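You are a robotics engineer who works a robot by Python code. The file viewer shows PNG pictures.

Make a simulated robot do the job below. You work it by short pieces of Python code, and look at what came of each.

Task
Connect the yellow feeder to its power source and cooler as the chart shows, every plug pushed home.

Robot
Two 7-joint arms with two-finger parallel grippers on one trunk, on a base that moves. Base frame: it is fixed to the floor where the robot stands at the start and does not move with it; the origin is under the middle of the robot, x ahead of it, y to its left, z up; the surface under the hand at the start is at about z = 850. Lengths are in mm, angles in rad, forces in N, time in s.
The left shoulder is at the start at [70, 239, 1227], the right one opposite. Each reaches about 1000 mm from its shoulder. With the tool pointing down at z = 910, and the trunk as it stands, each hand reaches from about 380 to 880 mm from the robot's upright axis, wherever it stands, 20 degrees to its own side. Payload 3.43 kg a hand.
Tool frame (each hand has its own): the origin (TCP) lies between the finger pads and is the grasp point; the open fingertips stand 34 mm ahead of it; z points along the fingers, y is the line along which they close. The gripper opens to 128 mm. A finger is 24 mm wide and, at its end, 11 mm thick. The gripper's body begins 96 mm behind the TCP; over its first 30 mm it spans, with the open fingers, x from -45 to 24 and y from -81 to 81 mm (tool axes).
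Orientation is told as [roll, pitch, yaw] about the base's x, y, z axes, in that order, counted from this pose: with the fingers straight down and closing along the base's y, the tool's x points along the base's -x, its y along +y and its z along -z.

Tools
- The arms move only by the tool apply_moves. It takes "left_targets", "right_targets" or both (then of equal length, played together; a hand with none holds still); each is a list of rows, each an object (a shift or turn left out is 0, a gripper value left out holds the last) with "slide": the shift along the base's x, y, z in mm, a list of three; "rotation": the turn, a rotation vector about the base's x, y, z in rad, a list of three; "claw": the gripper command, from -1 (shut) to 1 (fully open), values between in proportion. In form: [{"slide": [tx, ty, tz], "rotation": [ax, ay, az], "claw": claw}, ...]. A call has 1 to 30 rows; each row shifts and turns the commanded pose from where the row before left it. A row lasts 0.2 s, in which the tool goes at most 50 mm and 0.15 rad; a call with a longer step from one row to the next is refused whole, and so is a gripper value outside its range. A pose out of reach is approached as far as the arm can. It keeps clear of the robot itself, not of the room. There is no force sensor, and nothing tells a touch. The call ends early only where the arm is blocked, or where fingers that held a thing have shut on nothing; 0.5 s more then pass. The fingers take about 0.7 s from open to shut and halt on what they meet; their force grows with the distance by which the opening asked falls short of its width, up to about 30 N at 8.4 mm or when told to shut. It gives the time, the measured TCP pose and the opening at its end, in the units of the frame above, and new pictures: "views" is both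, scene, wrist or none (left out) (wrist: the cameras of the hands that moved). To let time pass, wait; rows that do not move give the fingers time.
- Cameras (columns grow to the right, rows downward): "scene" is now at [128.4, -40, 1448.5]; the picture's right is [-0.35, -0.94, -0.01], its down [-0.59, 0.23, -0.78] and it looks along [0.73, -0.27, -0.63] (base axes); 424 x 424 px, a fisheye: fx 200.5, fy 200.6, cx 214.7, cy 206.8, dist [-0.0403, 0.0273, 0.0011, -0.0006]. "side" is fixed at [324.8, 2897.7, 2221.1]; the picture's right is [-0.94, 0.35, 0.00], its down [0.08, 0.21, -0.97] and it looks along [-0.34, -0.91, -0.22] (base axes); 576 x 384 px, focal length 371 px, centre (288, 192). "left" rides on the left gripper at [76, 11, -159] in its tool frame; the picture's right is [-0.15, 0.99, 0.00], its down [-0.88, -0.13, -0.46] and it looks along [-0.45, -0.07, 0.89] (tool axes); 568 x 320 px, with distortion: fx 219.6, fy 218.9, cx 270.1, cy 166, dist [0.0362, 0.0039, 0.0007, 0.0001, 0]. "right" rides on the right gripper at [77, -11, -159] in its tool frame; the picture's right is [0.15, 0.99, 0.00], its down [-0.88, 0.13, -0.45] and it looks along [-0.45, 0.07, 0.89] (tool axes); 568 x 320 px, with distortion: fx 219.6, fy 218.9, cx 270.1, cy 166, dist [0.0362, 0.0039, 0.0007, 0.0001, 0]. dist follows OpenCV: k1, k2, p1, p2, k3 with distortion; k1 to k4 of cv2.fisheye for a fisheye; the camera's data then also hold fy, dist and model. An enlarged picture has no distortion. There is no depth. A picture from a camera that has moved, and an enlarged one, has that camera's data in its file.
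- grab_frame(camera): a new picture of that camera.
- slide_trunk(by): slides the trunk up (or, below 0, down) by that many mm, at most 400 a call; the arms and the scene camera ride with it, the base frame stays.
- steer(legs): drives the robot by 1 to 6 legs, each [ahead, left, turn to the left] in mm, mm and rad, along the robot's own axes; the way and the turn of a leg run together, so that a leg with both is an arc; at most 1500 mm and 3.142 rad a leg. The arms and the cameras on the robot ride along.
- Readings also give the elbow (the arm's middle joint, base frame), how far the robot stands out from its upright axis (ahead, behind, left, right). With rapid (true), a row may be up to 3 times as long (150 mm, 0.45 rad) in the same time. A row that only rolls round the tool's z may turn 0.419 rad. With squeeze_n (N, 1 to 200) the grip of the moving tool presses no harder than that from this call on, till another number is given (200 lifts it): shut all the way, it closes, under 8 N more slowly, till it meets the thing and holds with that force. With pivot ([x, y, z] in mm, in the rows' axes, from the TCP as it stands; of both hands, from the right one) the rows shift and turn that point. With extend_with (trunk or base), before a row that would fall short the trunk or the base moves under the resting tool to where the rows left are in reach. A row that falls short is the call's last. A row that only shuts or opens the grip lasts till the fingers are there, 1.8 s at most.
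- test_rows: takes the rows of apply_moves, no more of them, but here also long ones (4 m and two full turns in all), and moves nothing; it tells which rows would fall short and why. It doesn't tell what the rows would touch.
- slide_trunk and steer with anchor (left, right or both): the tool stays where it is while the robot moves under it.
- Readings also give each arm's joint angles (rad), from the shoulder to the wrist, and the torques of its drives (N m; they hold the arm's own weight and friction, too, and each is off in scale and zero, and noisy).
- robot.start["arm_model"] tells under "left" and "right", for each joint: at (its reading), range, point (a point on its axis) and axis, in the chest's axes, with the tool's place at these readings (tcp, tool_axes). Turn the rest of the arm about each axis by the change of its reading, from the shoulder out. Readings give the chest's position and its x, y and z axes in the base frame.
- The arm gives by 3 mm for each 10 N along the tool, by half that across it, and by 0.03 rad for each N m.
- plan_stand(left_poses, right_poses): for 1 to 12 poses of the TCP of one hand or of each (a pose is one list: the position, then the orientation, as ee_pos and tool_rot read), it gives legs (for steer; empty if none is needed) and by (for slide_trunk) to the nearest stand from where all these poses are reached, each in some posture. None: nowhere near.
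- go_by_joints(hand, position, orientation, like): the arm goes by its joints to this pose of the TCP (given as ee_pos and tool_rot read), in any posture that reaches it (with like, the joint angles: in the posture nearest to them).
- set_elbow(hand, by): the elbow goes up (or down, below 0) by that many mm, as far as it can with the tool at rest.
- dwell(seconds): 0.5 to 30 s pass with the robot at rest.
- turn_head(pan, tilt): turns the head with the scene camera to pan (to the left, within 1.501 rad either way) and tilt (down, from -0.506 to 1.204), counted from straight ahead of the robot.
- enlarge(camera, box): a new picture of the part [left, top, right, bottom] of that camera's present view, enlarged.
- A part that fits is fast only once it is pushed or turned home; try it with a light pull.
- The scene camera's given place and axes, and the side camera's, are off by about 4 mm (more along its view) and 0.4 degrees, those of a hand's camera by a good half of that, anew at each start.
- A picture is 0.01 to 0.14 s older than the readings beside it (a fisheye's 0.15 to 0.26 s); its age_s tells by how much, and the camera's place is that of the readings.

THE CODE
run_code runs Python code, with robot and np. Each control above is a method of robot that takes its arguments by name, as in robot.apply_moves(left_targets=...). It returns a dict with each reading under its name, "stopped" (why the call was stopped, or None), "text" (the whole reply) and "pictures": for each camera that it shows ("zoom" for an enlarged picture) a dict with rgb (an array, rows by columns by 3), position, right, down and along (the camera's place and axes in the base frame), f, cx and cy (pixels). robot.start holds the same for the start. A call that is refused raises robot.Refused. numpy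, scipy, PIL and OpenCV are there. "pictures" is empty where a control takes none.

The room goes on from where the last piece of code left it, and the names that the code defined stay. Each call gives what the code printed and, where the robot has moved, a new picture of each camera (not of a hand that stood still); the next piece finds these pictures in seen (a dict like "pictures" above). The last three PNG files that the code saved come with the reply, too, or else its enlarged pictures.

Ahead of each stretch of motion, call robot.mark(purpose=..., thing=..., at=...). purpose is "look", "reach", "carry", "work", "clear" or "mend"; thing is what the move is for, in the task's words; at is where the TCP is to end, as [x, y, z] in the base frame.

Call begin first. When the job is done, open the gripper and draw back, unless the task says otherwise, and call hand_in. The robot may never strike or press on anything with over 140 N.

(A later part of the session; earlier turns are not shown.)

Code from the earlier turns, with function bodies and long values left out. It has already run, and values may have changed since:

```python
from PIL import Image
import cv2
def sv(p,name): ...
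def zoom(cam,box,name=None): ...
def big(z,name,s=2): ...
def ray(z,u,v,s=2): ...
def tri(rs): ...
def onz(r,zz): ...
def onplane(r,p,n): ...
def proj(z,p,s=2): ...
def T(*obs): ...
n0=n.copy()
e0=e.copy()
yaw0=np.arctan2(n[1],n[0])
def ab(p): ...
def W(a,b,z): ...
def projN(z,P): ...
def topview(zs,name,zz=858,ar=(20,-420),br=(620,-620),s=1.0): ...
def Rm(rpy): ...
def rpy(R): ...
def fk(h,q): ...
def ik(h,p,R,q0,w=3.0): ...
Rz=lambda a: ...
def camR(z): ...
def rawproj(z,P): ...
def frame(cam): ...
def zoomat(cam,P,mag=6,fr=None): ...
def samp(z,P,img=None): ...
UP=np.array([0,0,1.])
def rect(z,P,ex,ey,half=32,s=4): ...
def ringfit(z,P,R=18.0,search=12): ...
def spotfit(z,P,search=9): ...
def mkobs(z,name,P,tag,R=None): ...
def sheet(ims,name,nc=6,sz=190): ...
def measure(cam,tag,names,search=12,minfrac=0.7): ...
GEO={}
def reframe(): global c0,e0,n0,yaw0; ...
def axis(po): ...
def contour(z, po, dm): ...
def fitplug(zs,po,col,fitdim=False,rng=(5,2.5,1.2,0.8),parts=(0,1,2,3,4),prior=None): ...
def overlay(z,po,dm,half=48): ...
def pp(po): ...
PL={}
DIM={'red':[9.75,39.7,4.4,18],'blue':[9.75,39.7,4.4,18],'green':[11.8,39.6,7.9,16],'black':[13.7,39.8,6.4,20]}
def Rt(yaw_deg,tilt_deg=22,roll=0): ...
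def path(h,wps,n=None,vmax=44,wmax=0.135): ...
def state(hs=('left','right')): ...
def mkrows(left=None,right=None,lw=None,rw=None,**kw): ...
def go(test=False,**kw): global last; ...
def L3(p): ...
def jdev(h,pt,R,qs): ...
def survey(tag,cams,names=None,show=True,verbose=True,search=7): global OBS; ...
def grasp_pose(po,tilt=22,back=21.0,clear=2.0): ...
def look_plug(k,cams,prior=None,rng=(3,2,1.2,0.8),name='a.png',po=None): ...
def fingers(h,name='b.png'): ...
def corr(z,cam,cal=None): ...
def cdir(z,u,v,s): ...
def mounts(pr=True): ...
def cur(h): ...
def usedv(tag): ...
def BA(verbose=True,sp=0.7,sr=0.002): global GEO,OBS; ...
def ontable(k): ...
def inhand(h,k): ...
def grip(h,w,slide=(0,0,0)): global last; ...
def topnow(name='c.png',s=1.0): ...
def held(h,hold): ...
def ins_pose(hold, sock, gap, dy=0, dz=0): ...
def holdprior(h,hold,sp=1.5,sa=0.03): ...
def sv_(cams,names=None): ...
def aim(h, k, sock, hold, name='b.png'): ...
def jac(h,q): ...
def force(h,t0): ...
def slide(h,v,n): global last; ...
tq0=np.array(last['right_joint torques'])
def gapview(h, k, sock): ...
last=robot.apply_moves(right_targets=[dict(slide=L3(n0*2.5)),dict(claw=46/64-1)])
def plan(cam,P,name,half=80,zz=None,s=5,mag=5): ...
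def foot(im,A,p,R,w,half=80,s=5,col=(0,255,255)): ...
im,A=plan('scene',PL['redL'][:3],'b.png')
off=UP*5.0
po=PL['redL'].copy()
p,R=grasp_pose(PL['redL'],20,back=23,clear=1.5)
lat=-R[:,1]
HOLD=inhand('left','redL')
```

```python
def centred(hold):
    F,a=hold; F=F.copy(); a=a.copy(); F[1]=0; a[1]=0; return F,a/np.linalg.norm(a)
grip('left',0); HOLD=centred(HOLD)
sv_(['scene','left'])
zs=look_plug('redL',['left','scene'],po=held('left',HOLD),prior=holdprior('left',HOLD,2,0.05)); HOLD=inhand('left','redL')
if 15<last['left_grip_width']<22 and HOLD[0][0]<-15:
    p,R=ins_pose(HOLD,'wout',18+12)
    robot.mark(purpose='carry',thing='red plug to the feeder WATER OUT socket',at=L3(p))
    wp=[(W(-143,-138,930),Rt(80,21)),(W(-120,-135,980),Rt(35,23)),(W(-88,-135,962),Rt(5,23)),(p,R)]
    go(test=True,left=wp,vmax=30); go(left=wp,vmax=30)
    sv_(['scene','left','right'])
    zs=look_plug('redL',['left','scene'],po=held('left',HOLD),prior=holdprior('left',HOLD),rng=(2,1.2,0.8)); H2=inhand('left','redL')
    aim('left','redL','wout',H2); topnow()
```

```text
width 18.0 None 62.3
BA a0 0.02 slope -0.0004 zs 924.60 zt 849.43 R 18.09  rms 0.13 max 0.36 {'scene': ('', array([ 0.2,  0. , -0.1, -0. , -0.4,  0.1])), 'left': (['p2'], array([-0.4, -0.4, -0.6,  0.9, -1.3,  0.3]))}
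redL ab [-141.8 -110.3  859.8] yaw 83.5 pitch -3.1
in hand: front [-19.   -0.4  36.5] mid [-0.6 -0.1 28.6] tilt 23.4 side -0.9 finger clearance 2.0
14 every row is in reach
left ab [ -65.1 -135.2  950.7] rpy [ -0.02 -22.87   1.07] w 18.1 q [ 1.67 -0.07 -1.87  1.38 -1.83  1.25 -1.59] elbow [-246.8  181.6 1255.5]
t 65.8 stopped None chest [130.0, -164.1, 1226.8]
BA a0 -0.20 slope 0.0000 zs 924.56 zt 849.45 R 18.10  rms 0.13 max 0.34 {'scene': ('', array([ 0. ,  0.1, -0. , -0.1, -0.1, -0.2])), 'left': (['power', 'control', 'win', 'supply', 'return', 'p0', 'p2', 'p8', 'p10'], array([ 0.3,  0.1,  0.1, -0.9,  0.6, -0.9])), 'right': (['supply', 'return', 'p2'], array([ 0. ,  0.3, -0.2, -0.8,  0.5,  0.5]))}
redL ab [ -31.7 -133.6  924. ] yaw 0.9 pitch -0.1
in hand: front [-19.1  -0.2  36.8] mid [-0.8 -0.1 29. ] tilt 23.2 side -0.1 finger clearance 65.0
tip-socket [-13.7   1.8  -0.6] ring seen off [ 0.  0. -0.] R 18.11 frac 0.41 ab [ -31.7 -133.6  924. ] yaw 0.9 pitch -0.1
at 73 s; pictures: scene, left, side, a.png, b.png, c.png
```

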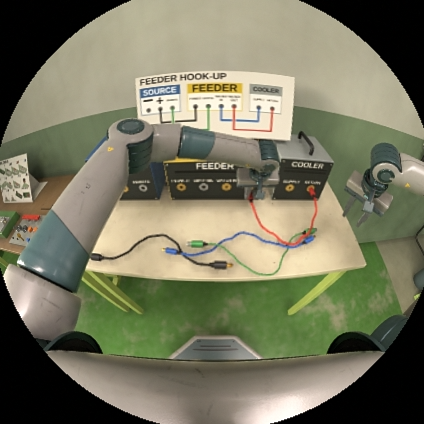

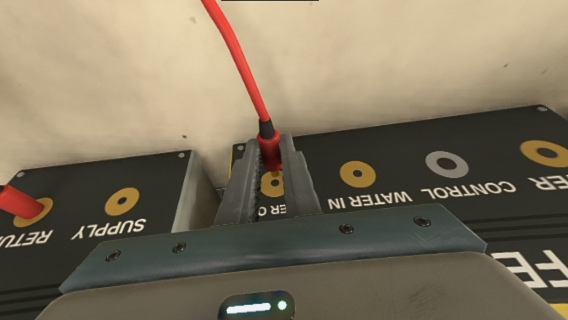

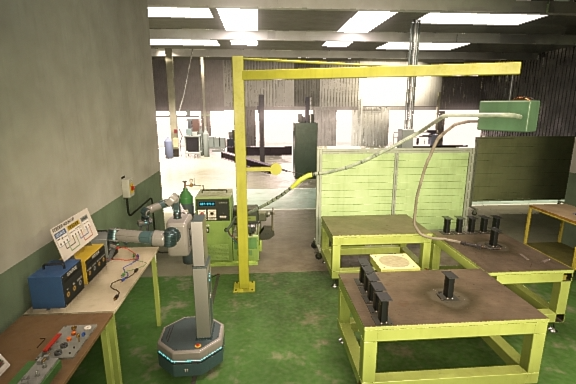

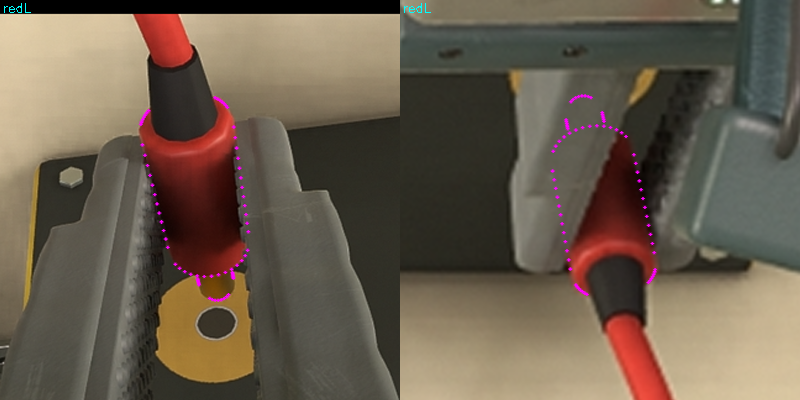

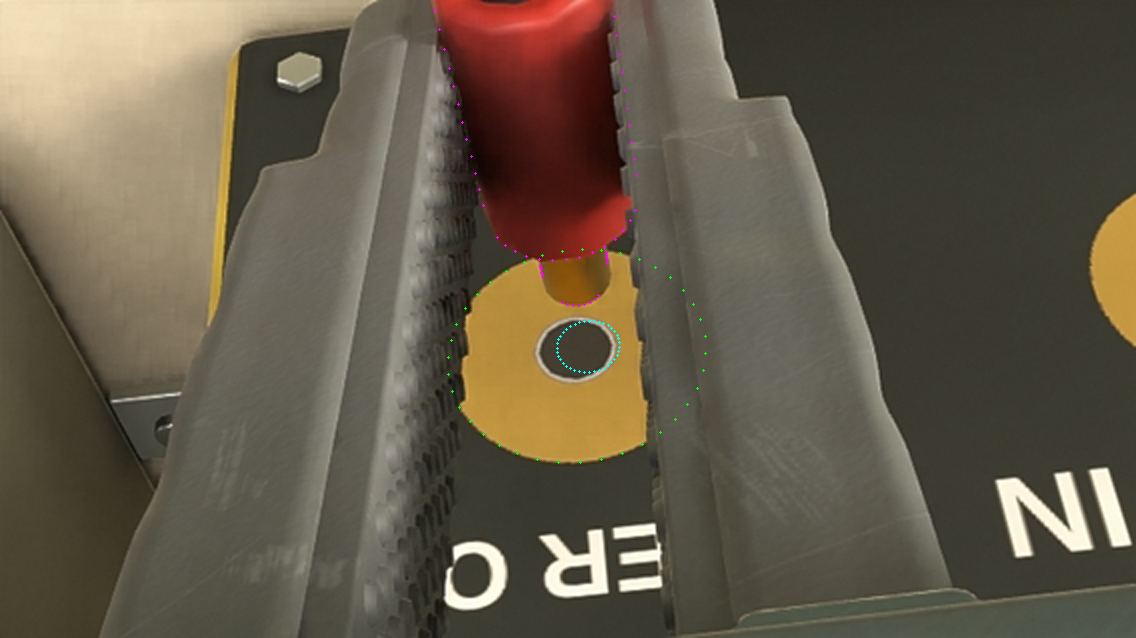

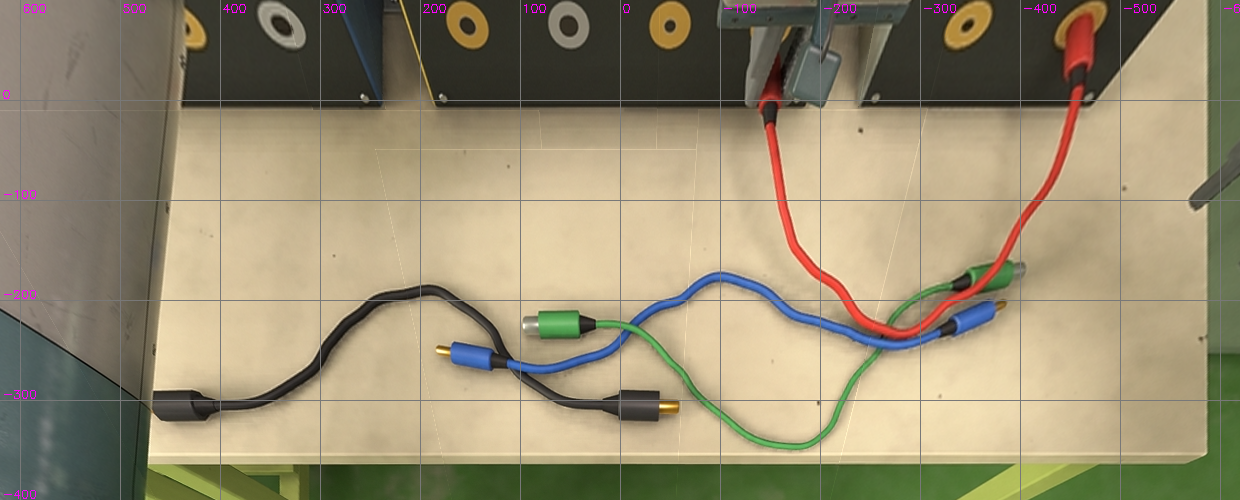

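```python
def insert(h,k,sock,hold,over=9.0,skip=False):
    global tq0
    Lp=DIM[k[:-1]][3]; nm={'wout':'WATER OUT','win':'WATER IN','plus':'+'}.get(sock,sock.upper())
    if not skip:
        p,R=ins_pose(hold,sock,Lp+3)
        robot.mark(purpose='carry',thing='%s plug to the %s socket'%(k[:-1],nm),at=L3(p))
        go(**{h:[(p,R)]},vmax=10); sv_(['scene',h])
    d=aim(h,k,sock,hold); tq0=np.array(last[h+'_joint torques'])
    if np.hypot(d[1],d[2])>1.1: print('not lined up'); return False
    p,R=ins_pose(hold,sock,0)
    robot.mark(purpose='work',thing='push the %s plug home in %s'%(k[:-1],nm),at=L3(p))
    push(h,Lp-d[0]+over,-0.7*(d[1]*e0+d[2]*UP)); force(h,tq0)
    sv_(['scene',h]); aim(h,k,sock,hold,'c.png'); gapview(h,k,sock); return True
def push(h,D,corr_):
    global last
    fr=np.array([0.08,0.14,0.2,0.2,0.16,0.12,0.1]); rows=[dict(slide=L3(n0*D*f+(corr_ if i==0 else 0))) for i,f in enumerate(fr)]
    last=robot.apply_moves(**{h+'_targets':rows}); print('stopped',last['stopped'],'w',last[h+'_grip_width'],'t',last['t'])
HOLD=H2
ok=insert('left','redL','wout',HOLD)
```

```text
left ab [ -52.1 -135.3  950.6] rpy [  0.06 -22.93   0.28] w 18.1 q [ 1.66 -0.07 -1.87  1.33 -1.83  1.24 -1.65] elbow [-248.4  179.5 1254.3]
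t 74.1 stopped None chest [130.2, -164.2, 1226.8]
BA a0 -0.11 slope -0.0003 zs 924.54 zt 849.47 R 18.10  rms 0.13 max 0.35 {'scene': ('', array([ 0. ,  0.1,  0. , -0.1, -0.1, -0.2])), 'left': (['control', 'win', 'supply', 'return', 'p0', 'p2', 'p8', 'p10'], array([ 0.4, -0.1, -0.4, -1.5, -1.2,  0.1]))}
tip-socket [-2.4 -0.2  0.1] ring seen off [ 0.  -0.1  0.2] R 17.83 frac 0.28 ab [ -20.4 -135.3  924.7] yaw 0.0 pitch -0.2
stopped None w 18.1 t 80.2
force by hand (ahead,left,up) [18.9 -5.1 -0.2] dtau [ 5.4  3.   0.6 -6.2 -4.2 -2.1 -0. ]
BA a0 -0.11 slope -0.0000 zs 924.50 zt 849.46 R 18.11  rms 0.13 max 0.35 {'scene': ('', array([ 0.2, -0.2,  0.6, -0.3, -0.1, -0.1])), 'left': (['control', 'win', 'supply', 'p0', 'p2'], array([ 0.5, -0.2, -0.3, -0.2,  0.2,  1.1]))}
tip-socket [18.3 -0.1 -0.4] ring seen off [-0.   0.1 -0. ] R 18.10 frac 0.21 ab [   0.3 -135.2  924.5] yaw 0.1 pitch -1.2
rim 9.62 ring 18.12 -> gap 0.17
at 80 s; pictures: scene, left, side, b.png, c.png
```

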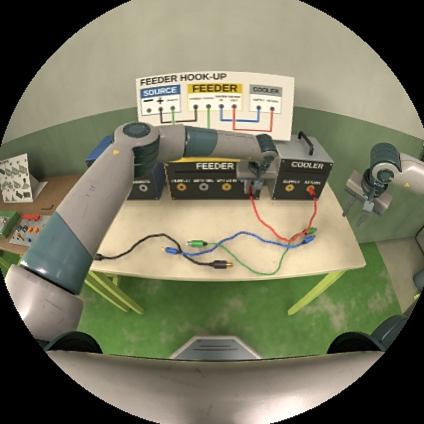

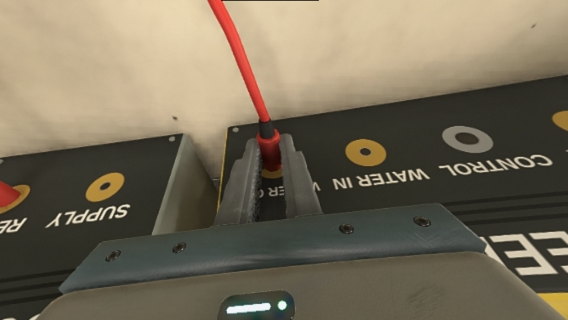

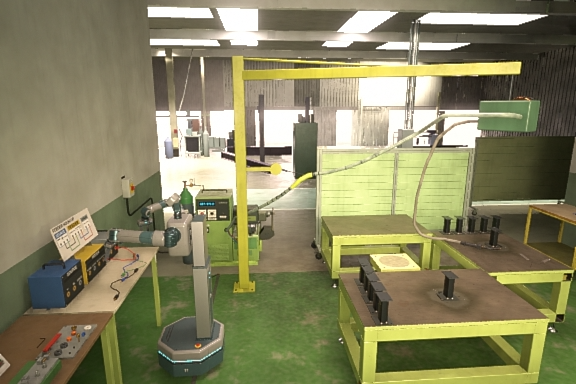

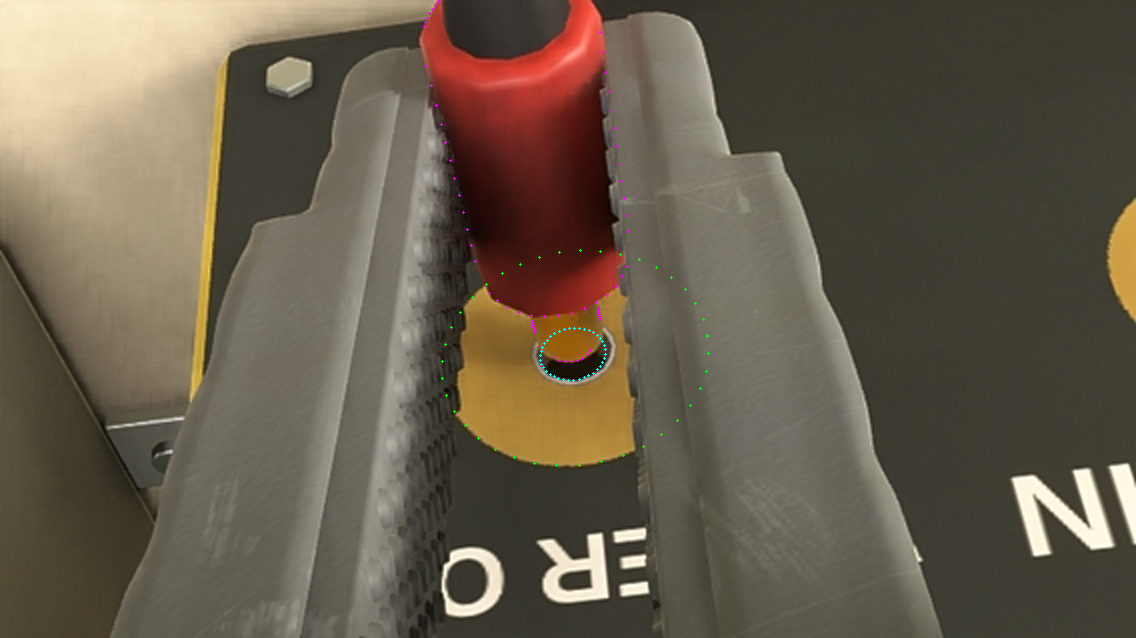

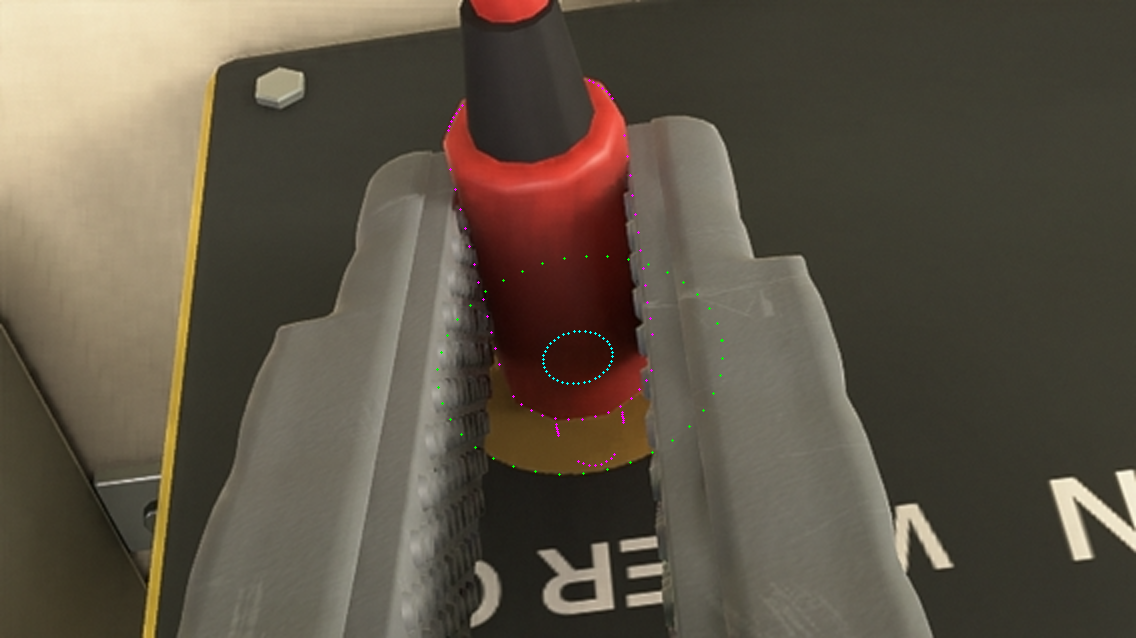

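```python
def pulltest(h,k,sock,back=12.0,wopen=46):
    global last
    nm={'wout':'WATER OUT','win':'WATER IN','plus':'+'}.get(sock,sock.upper())
    p,R=cur(h); robot.mark(purpose='work',thing='light pull on the %s plug in %s'%(k[:-1],nm),at=L3(p))
    slide(h,-n0*back,3); F=force(h,tq0); sv_(['scene',h]); g,z=gapview(h,k,sock)
    if g>1.0: big(z,'b.png'); print('came out'); return False
    robot.mark(purpose='clear',thing='%s plug in %s'%(k[:-1],nm),at=L3(p-R[:,2]*55))
    last=robot.apply_moves(**{h+'_targets':[dict(slide=L3(n0*2.5)),dict(claw=wopen/64-1)]})
    sv_(['scene',h]); g,z=gapview(h,k,sock); big(z,'b.png'); return True
ok=pulltest('left','redL','wout'); topnow()
big(zoomat('right',W(-200,-350,860),3),'a.png')
```

```text
stopped None w 18.1 t 81.1
force by hand (ahead,left,up) [-3.3 -0.3 -0. ] dtau [-0.5 -1.9 -0.3  2.   0.7  0.   0.1]
BA a0 0.12 slope -0.0000 zs 924.56 zt 849.49 R 18.11  rms 0.13 max 0.35 {'scene': ('', array([-0.2,  0.3, -1.1, -0.1,  0. , -0.3])), 'left': (['control', 'win', 'supply', 'p0', 'p2'], array([-0.1, -0.2, -0.1,  0.6, -0.5,  0.4]))}
rim 9.28 ring 18.08 -> gap 0.53
BA a0 0.41 slope 0.0000 zs 924.52 zt 849.44 R 18.11  rms 0.13 max 0.36 {'scene': ('', array([ 0.3, -0.1,  1. , -0. , -0.3, -0.2])), 'left': (['control', 'win', 'wout', 'supply', 'p0', 'p2'], array([ 0.3, -0.2, -0.1, -0.8, -1.6, -1.4]))}
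rim 9.30 ring 18.12 -> gap 0.55
at 82 s; pictures: scene, left, side, b.png, c.png, a.png
```

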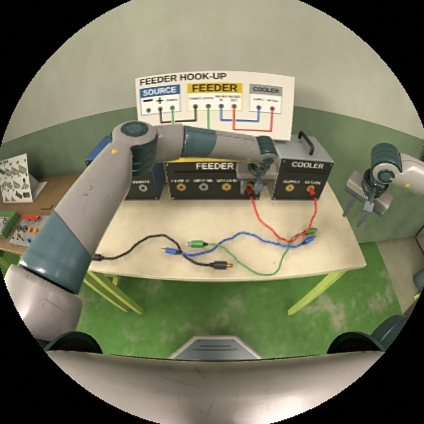

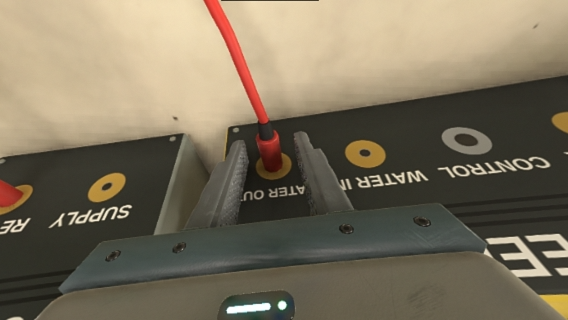

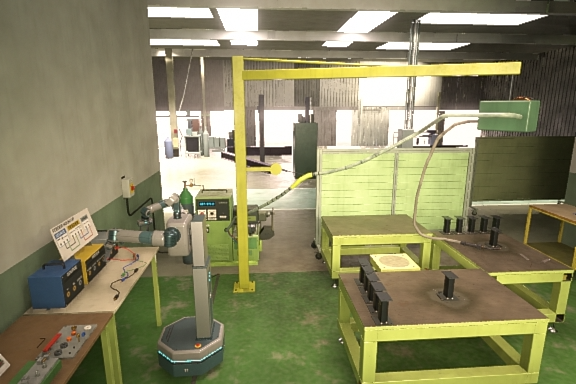

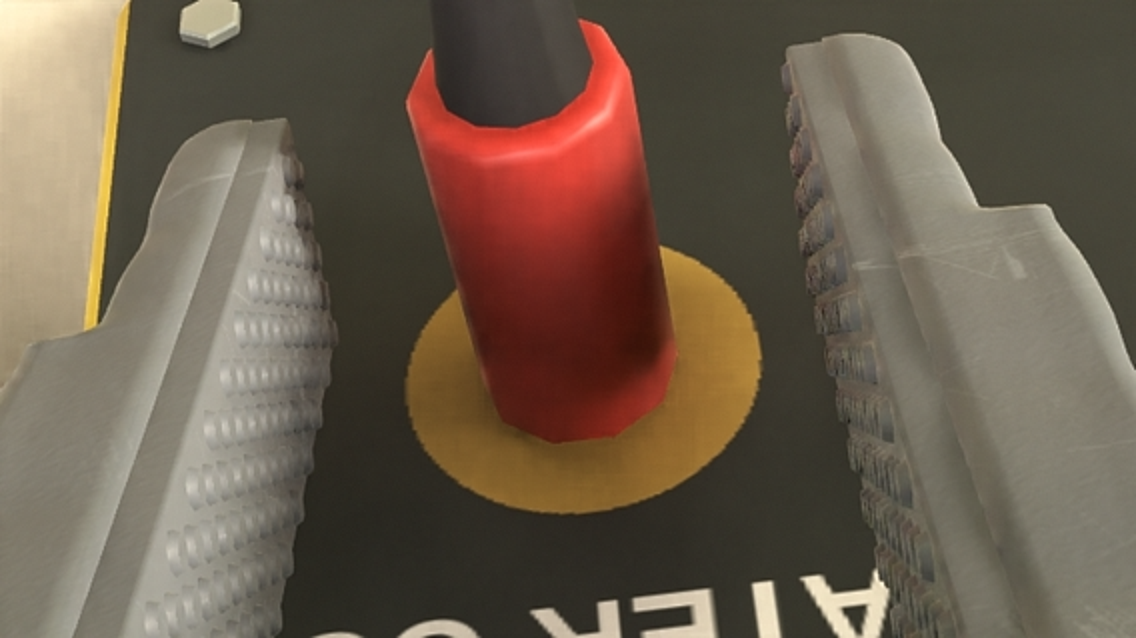

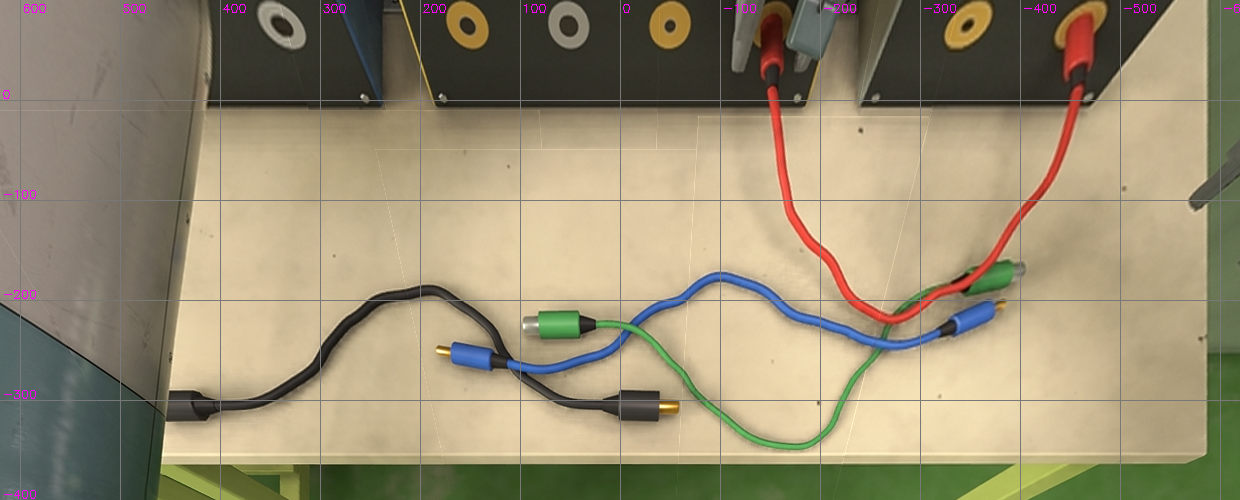

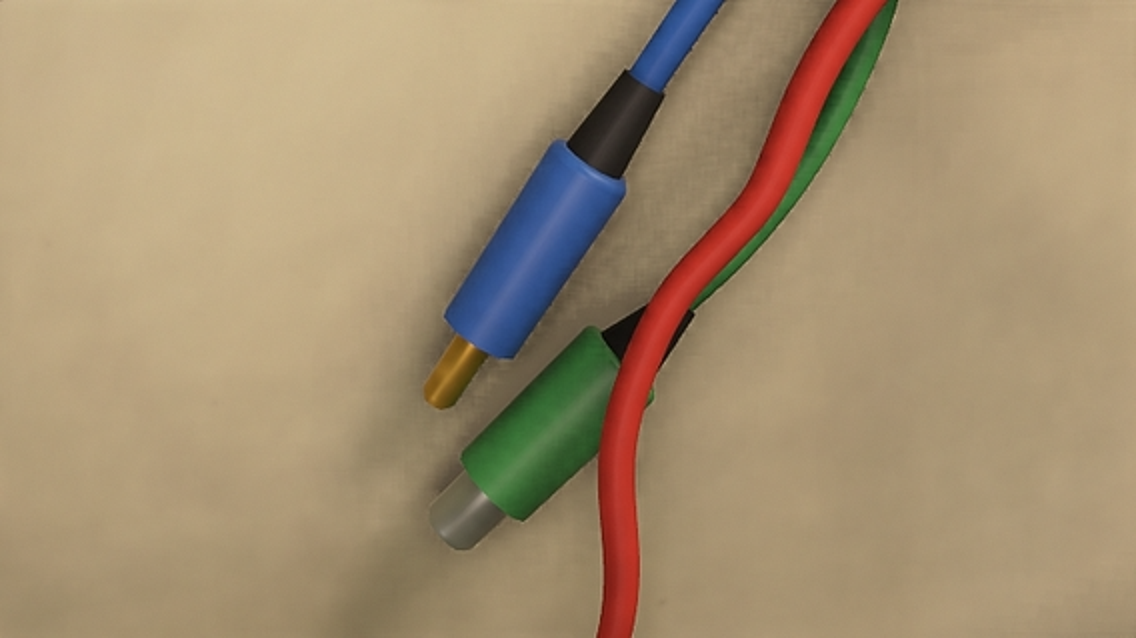

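```python
free=lambda x:[x[4]/.1]
zs=look_plug('blueR',['right','scene'],po=np.r_[W(-210,-372,GEO['zt']+10),yaw0+np.radians(-66),0],prior=free)
p,R=grasp_pose(PL['blueR'],21+np.degrees(PL['blueR'][4]),clear=1.2); print(ab(p),R[:,1]@n0)
pre=p-R[:,1]*4-R[:,2]*60
pb,Rb_=grasp_pose(PL['blackL'],21,clear=1.5); preb=pb-Rb_[:,2]*60
pl_,Rl_=cur('left')
robot.mark(purpose='reach',thing='right plug of the blue lead (left hand: left plug of the black lead)',at=L3(p))
kw=dict(left=[(pl_-Rl_[:,2]*55,Rl_),(W(-220,170,1020),Rt(50,21)),(preb,Rb_)],right=[(pre,R)],rw=32,lw=(52,0.3))
go(test=True,**kw); go(**kw)
sv_(['scene','left','right']); state(['right'])
zs=look_plug('blueR',['right','scene'],prior=free)
p,R=grasp_pose(PL['blueR'],21+np.degrees(PL['blueR'][4]),clear=1.2)
def showfingers(cam,p,R,w,name,mag=3,P=None):
    z=zoomat(cam,p+R[:,2]*25 if P is None else P,mag); im=cv2.resize(z['rgb'],None,fx=2,fy=2,interpolation=cv2.INTER_CUBIC)
    for sy in(-1,1):
        for zz,col in((34,(0,255,255)),(20,(255,255,0)),(0,(255,0,255))):
            cv2.polylines(im,[np.array([proj(z,p+R@[x,sy*(w/2+y),zz]) for x,y in[(12,0),(12,12),(-12,12),(-12,0)]]).round().astype(np.int32)],True,col,1)
    Image.fromarray(im).save(name)
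showfingers('right',p-R[:,1]*4,R,32,'b.png'); showfingers('scene',p-R[:,1]*4,R,32,'c.png',8)
```

```text
blueR ab [-210.3 -368.3  859.7] yaw -65.1 pitch -2.7
[-222.8 -341.5  886.7] 0.9071470766698548
17 every row is in reach
left ab [-306.9  409.   944.4] rpy [ -0.19 -21.17  91.26] w 51.8 q [ 1.83  1.1  -2.11  2.31 -1.82  1.61 -0.35] elbow [-458.1  610.9 1263.9]
right ab [-233.5 -325.6  942.6] rpy [  0.02 -17.94 -65.01] w 31.7 q [ 1.87  0.89 -2.14  2.23 -1.83  1.44 -0.64] elbow [-379.6 -552.1 1295.3]
t 86.4 stopped None chest [131.0, -161.2, 1226.8]
BA a0 -0.27 slope -0.0004 zs 924.67 zt 849.61 R 18.11  rms 0.13 max 0.37 {'scene': ('', array([-0.1, -0. , -0.2, -0.1, -0.2,  0.1])), 'left': (['minus', 'p7'], array([-0.2, -0.8,  0.1,  2.1, -0.2,  1. ])), 'right': (['supply', 'p2', 'p6'], array([-0.2,  0.1, -0.5, -0.5,  0.3, -0.2]))}
right ab [-233.8 -325.5  943.3] rpy [  0.02 -17.97 -65.01] w 31.7 q [ 1.87  0.89 -2.14  2.23 -1.83  1.44 -0.64] elbow [-379.5 -552.  1295.3]
t 86.4 stopped None chest [131.0, -161.2, 1226.8]
blueR ab [-209.4 -369.4  858.7] yaw -65.4 pitch -2.2
at 86 s; pictures: scene, right, left, side, a.png, b.png, c.png
```

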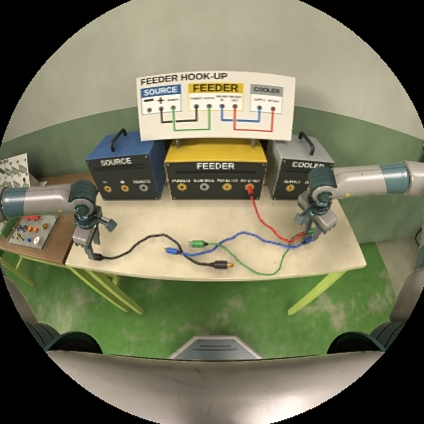

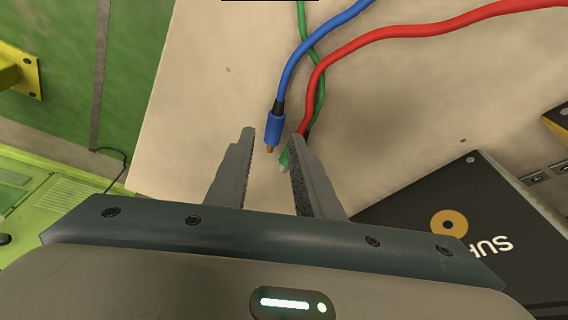

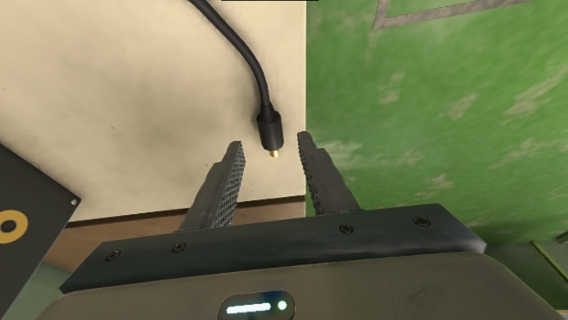

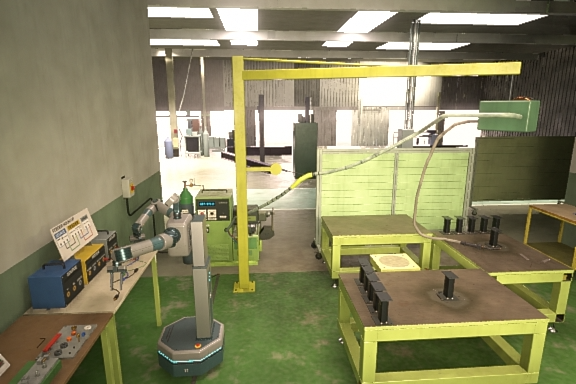

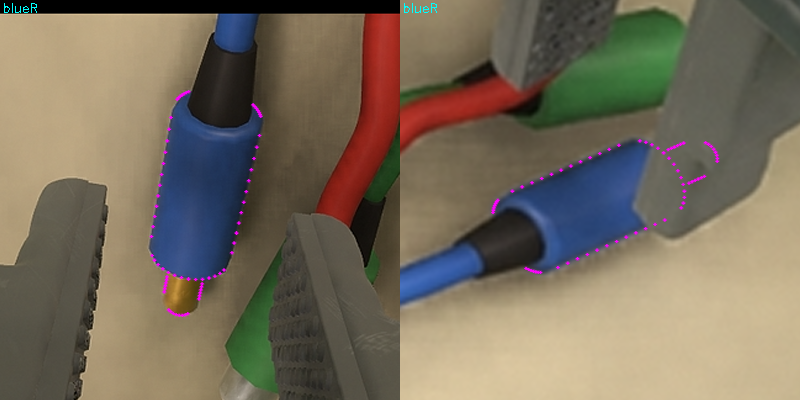

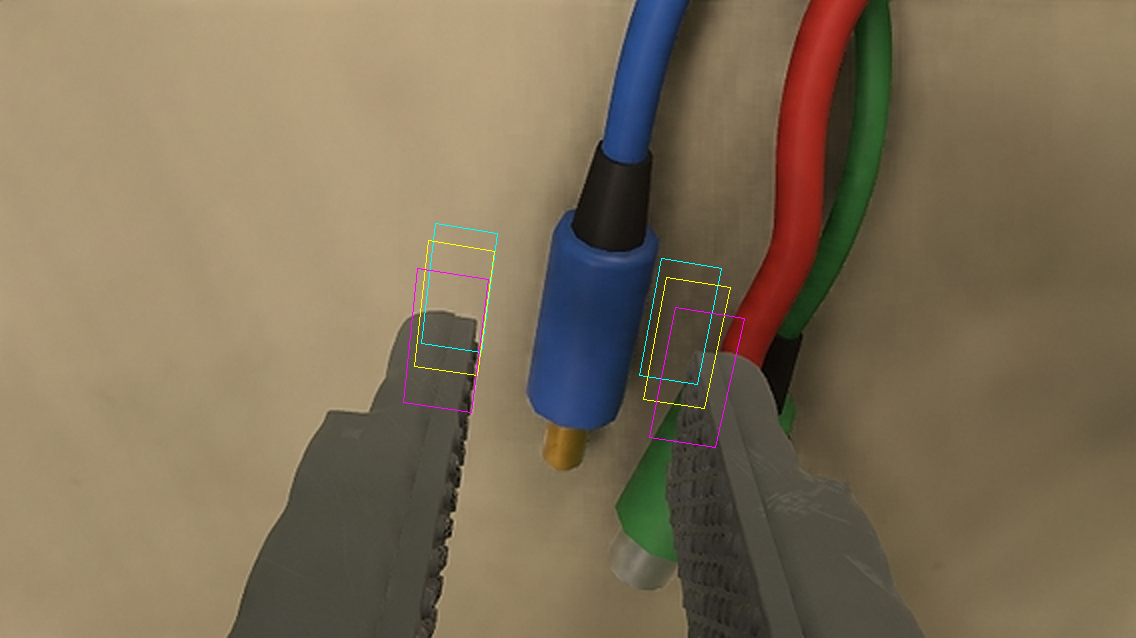

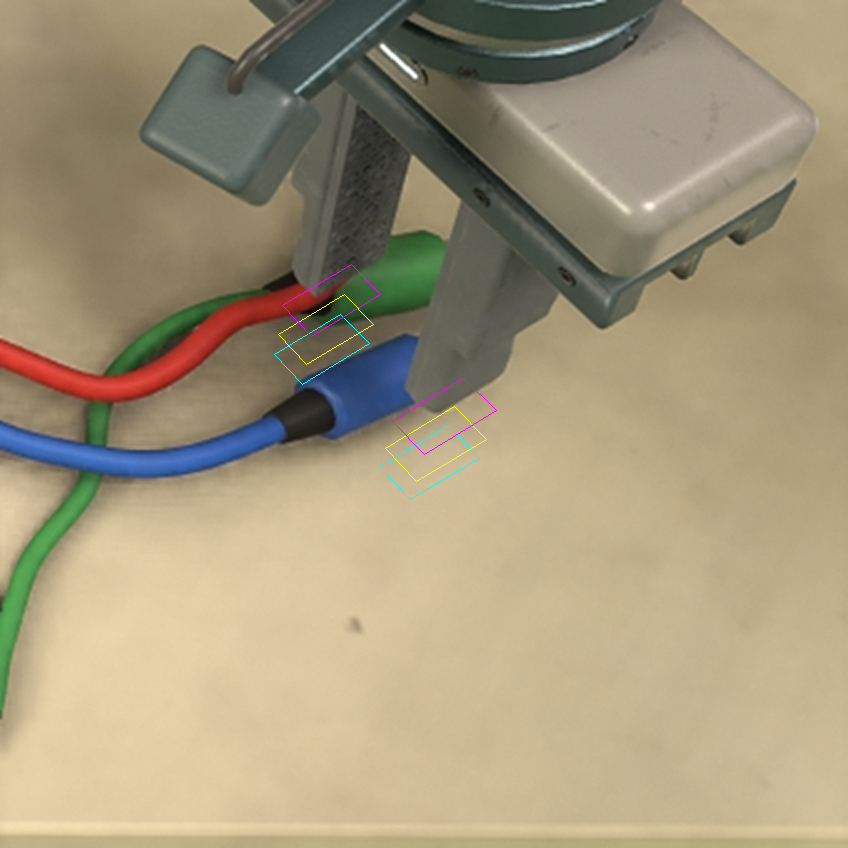

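```python
def take(h,k,p,R,thing,cams=None,wps=None):
    global HOLD
    robot.mark(purpose='reach',thing=thing,at=L3(p))
    go(**{h:wps or [(p,R)]},vmax=20); sv_(['scene',h]); po=PL[k].copy()
    cams=cams or [h,'scene']
    look_plug(k,cams,prior=lambda x:np.r_[(x[2]-po[2])/0.7,(x[4]-po[4])/.02]); HOLD=inhand(h,k)
    F,a=HOLD; m=F-20*a; pc,Rc=cur(h); print('off target',ab(pc)-ab(p))
    if not(-25<F[0]<-15 and m[2]<32.5 and np.linalg.norm(pc-p)<3.5): print('check first'); return False
    grip(h,0); HOLD=centred(HOLD); sv_(['scene',h])
    look_plug(k,cams,po=held(h,HOLD),prior=holdprior(h,HOLD,0.7,0.02),name='b.png'); HOLD=inhand(h,k); return True
p,R=grasp_pose(PL['blueR'],19,back=22,clear=0.8)
ok=take('right','blueR',p-R[:,1]*3.5,R,'right plug of the blue lead',cams=['right'])
```

```text
right ab [-226.  -341.9  887. ] rpy [  0.1  -18.95 -65.51] w 31.7 q [ 1.75  0.9  -2.17  2.17 -1.97  1.39 -0.64] elbow [-378.8 -556.7 1258.6]
t 87.9 stopped None chest [131.5, -159.1, 1226.4]
BA a0 0.03 slope -0.0001 zs 924.66 zt 849.59 R 18.11  rms 0.13 max 0.39 {'scene': ('', array([-0.1,  0.1,  0.2, -0.5, -0.1,  0. ])), 'right': (['p2', 'p6'], array([-0.6,  0.8,  0.3, -1.2, -1.1, -0.2]))}
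blueR ab [-209.5 -369.1  859.1] yaw -65.6 pitch -2.0
in hand: front [-19.4   4.4  36.4] mid [-0.7  4.4 29.2] tilt 21.0 side -0.0 finger clearance 1.5
off target [-0.3 -1.   0.7]
width 18.0 None 88.5
BA a0 0.04 slope 0.0002 zs 924.65 zt 849.58 R 18.11  rms 0.13 max 0.39 {'scene': ('', array([-0. ,  0. , -0.4, -0.1, -0.1,  0.1])), 'right': (['p2', 'p6'], array([ 0.3,  0.1,  0.5, -0.2, -0.1,  0. ]))}
blueR ab [-213.9 -370.3  858.8] yaw -65.9 pitch -1.4
in hand: front [-18.5  -0.1  36.5] mid [ 0.2  0.1 29.4] tilt 20.8 side -0.4 finger clearance 1.4
at 89 s; pictures: scene, right, side, a.png, b.png
```

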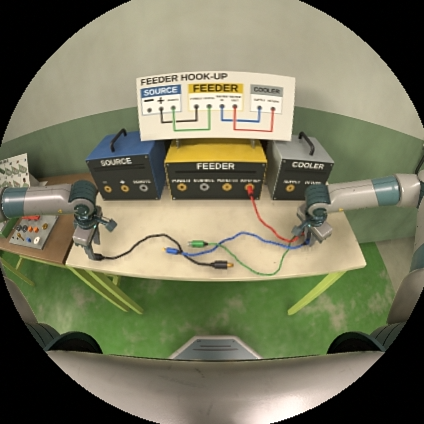

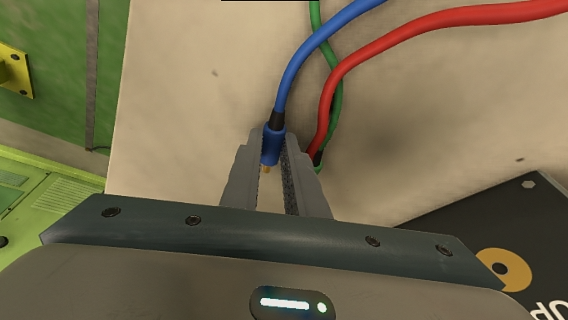

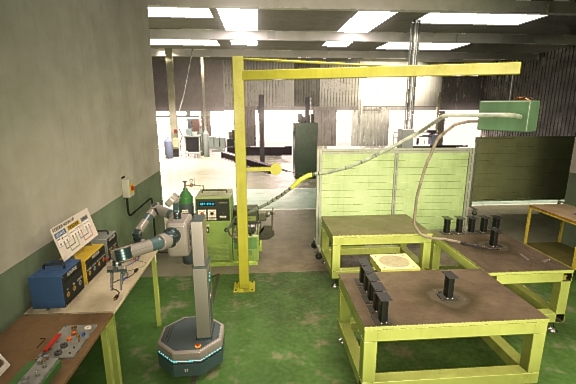

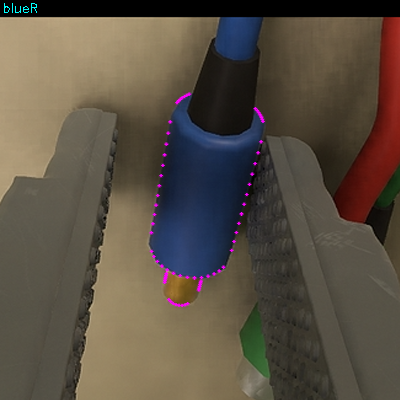

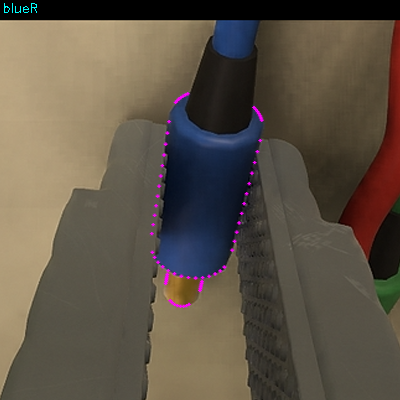

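```python
def arrive(h,k,sock,cams=None):
    global H2
    sv_(['scene',h])
    look_plug(k,cams or [h,'scene'],po=held(h,HOLD),prior=holdprior(h,HOLD,0.5,0.02),rng=(2,1.2,0.8)); H2=inhand(h,k)
    aim(h,k,sock,H2); topnow()
p,R=ins_pose(HOLD,'supply',18+12)
robot.mark(purpose='carry',thing='blue plug to the cooler SUPPLY socket',at=L3(p))
wp=[(W(-228,-341,945),Rt(-65,20)),(W(-150,-328,1005),Rt(-45,21)),(W(-85,-312,968),Rt(-8,21)),(p,R)]
go(test=True,right=wp,vmax=32); go(right=wp,vmax=32)
arrive('right','blueR','supply')
```

```text
13 every row is in reach
right ab [ -61.1 -311.2  952.3] rpy [ -0.18 -20.71   0.36] w 18.0 q [ 1.81  0.86 -2.08  1.82 -1.83  1.02 -2.08] elbow [-367.8 -540.7 1285.6]
t 91.7 stopped None chest [131.8, -160.2, 1226.8]
BA a0 0.10 slope 0.0002 zs 924.63 zt 849.55 R 18.10  rms 0.13 max 0.41 {'scene': ('', array([-0.1, -0. , -0.1, -0.1, -0.1, -0.1])), 'right': (['win', 'wout', 'return', 'p2', 'p4'], array([ 0.6, -0.4,  0.6,  0.9,  0.6,  0.1]))}
blueR ab [ -31.6 -310.8  924.2] yaw -0.3 pitch -0.3
in hand: front [-18.3  -0.2  36.1] mid [ 0.4  0.  29. ] tilt 21.0 side -0.7 finger clearance 65.9
tip-socket [-13.6  -0.9  -0.5] ring seen off [-0.   0.1 -0. ] R 18.10 frac 0.50 ab [ -31.6 -310.8  924.2] yaw -0.3 pitch -0.3
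at 92 s; pictures: scene, right, side, a.png, b.png, c.png
```

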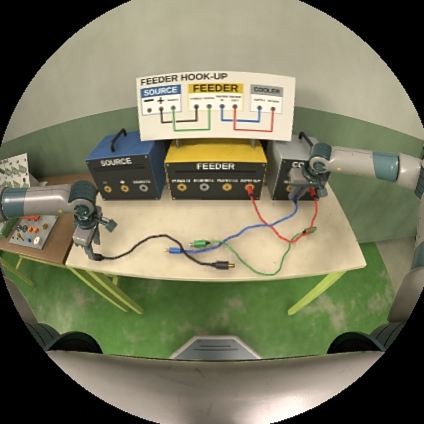

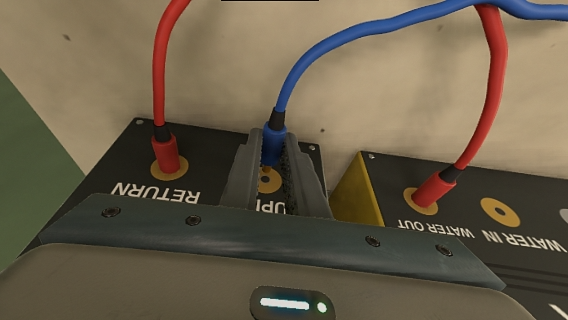

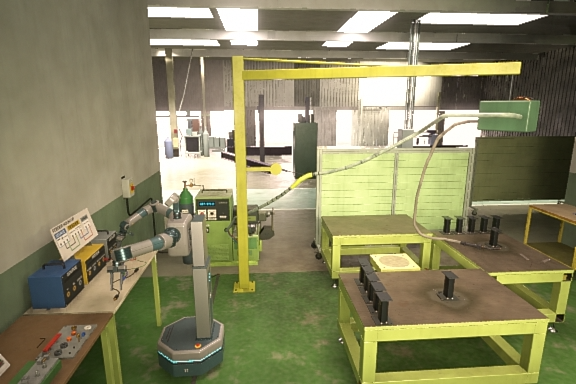

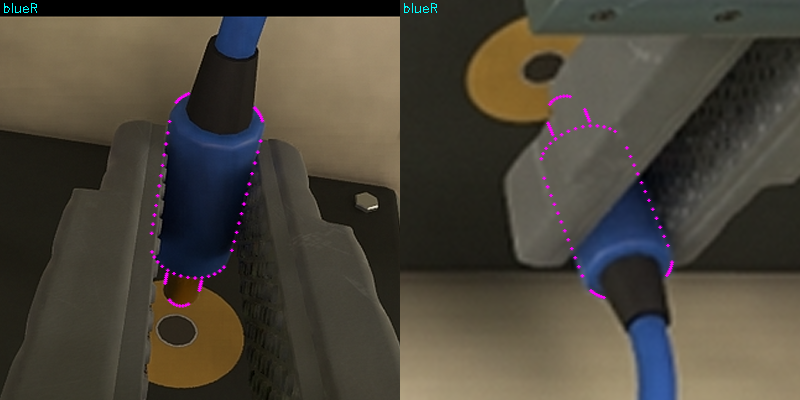

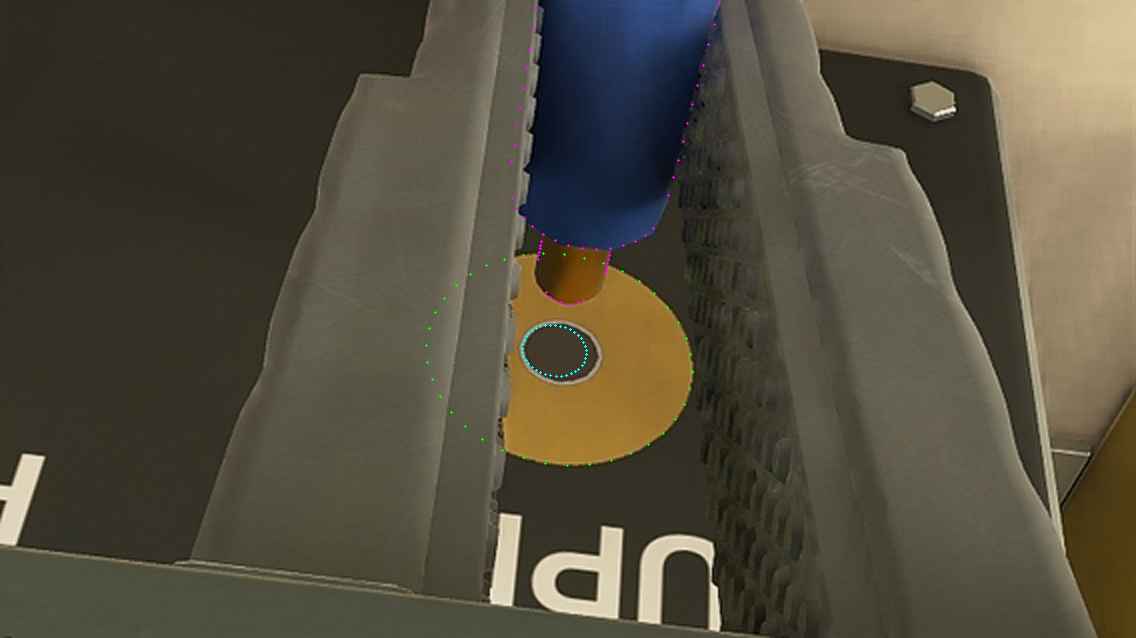

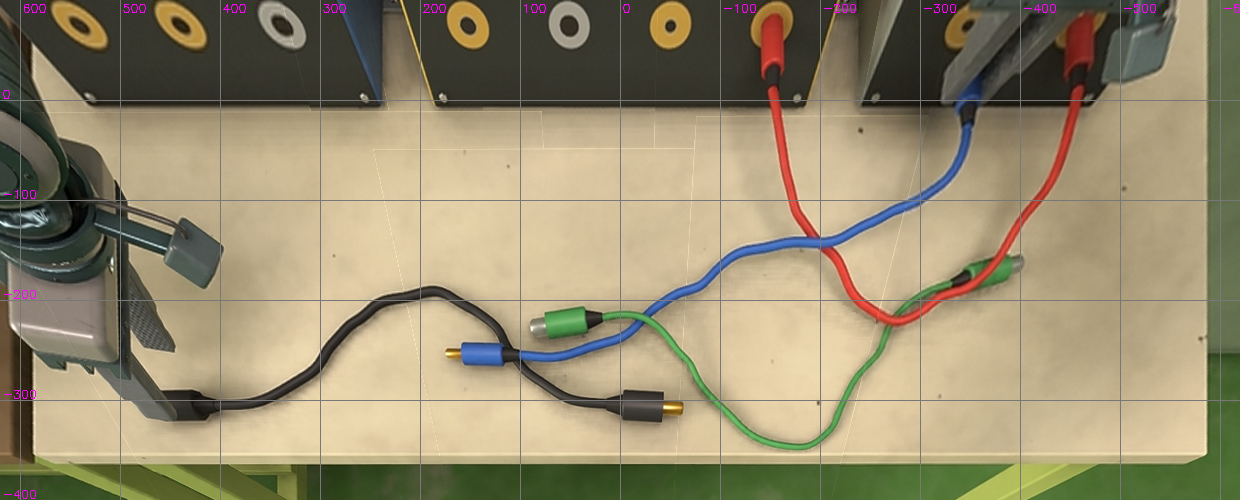

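```python
HOLD=((HOLD[0]+H2[0])/2,H2[1])
if insert('right','blueR','supply',HOLD,over=9.5):
    g,z=gapview('right','blueR','supply')
    if g<0.5: ok=pulltest('right','blueR','supply',back=13); topnow()
```

```text
right ab [ -51.9 -309.1  950.2] rpy [  0.43 -20.97   0.5 ] w 18.0 q [ 1.81  0.85 -2.07  1.78 -1.81  1.01 -2.11] elbow [-361.8 -538.4 1283. ]
t 92.6 stopped None chest [131.8, -160.2, 1226.8]
BA a0 -0.20 slope 0.0002 zs 924.34 zt 849.26 R 18.10  rms 0.13 max 0.35 {'scene': ('', array([ 0. , -0. , -0.1, -0.1, -0.2, -0.1])), 'right': (['win', 'wout', 'return', 'p2', 'p4'], array([-0.7,  0.9, -0.1, -2. ,  0.1, -1. ]))}
tip-socket [-2.4 -0.1  0.5] ring seen off [0.  0.1 0. ] R 18.09 frac 0.31 ab [ -20.4 -310.1  924.8] yaw 0.0 pitch 0.2
stopped None w 17.8 t 94.9
force by hand (ahead,left,up) [18.5  0.1 -0.4] dtau [ 6.2 -2.5  3.5 -6.1 -3.1 -2.7 -0.1]
BA a0 0.41 slope 0.0005 zs 923.91 zt 848.83 R 18.10  rms 0.13 max 0.41 {'scene': ('', array([-0.1, -0.1,  0.6, -0. ,  0. , -0.2])), 'right': (['win', 'wout', 'return', 'p2'], array([ 0.6, -0.2, -0.7,  0.2,  1.4, -0.4]))}
tip-socket [19.  -0.1 -1.1] ring seen off [-0.   0.3  1.4] R 16.76 frac 0.27 ab [   1.  -310.1  923.1] yaw 0.1 pitch -1.0
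rim 9.64 ring 18.16 -> gap 0.17
rim 9.62 ring 18.14 -> gap 0.17
stopped None w 17.8 t 95.9
force by hand (ahead,left,up) [-9.4  1.   3.4] dtau [-0.1 -0.1 -0.9  3.2  1.5  0.8  0.1]
BA a0 -0.13 slope 0.0003 zs 923.87 zt 848.80 R 18.10  rms 0.13 max 0.40 {'scene': ('', array([ 0. ,  0.1, -1. , -0. , -0.3, -0.1])), 'right': (['win', 'wout', 'return', 'p2'], array([-0.3, -0.2, -0.3,  0.1,  0.3,  0.6]))}
rim 9.14 ring 18.16 -> gap 0.70
BA a0 -0.04 slope -0.0001 zs 923.90 zt 848.80 R 18.10  rms 0.25 max 3.27 {'scene': ('', array([ 0.1,  0.1, -1.1, -0.2, -0.1,  0.3])), 'right': (['win', 'wout', 'supply', 'return', 'p2'], array([-0.2, -0.1,  0.1, -0.2,  0.9,  0.2]))}
rim 9.08 ring 18.14 -> gap 0.74
at 97 s; pictures: scene, right, side, b.png, c.png
```

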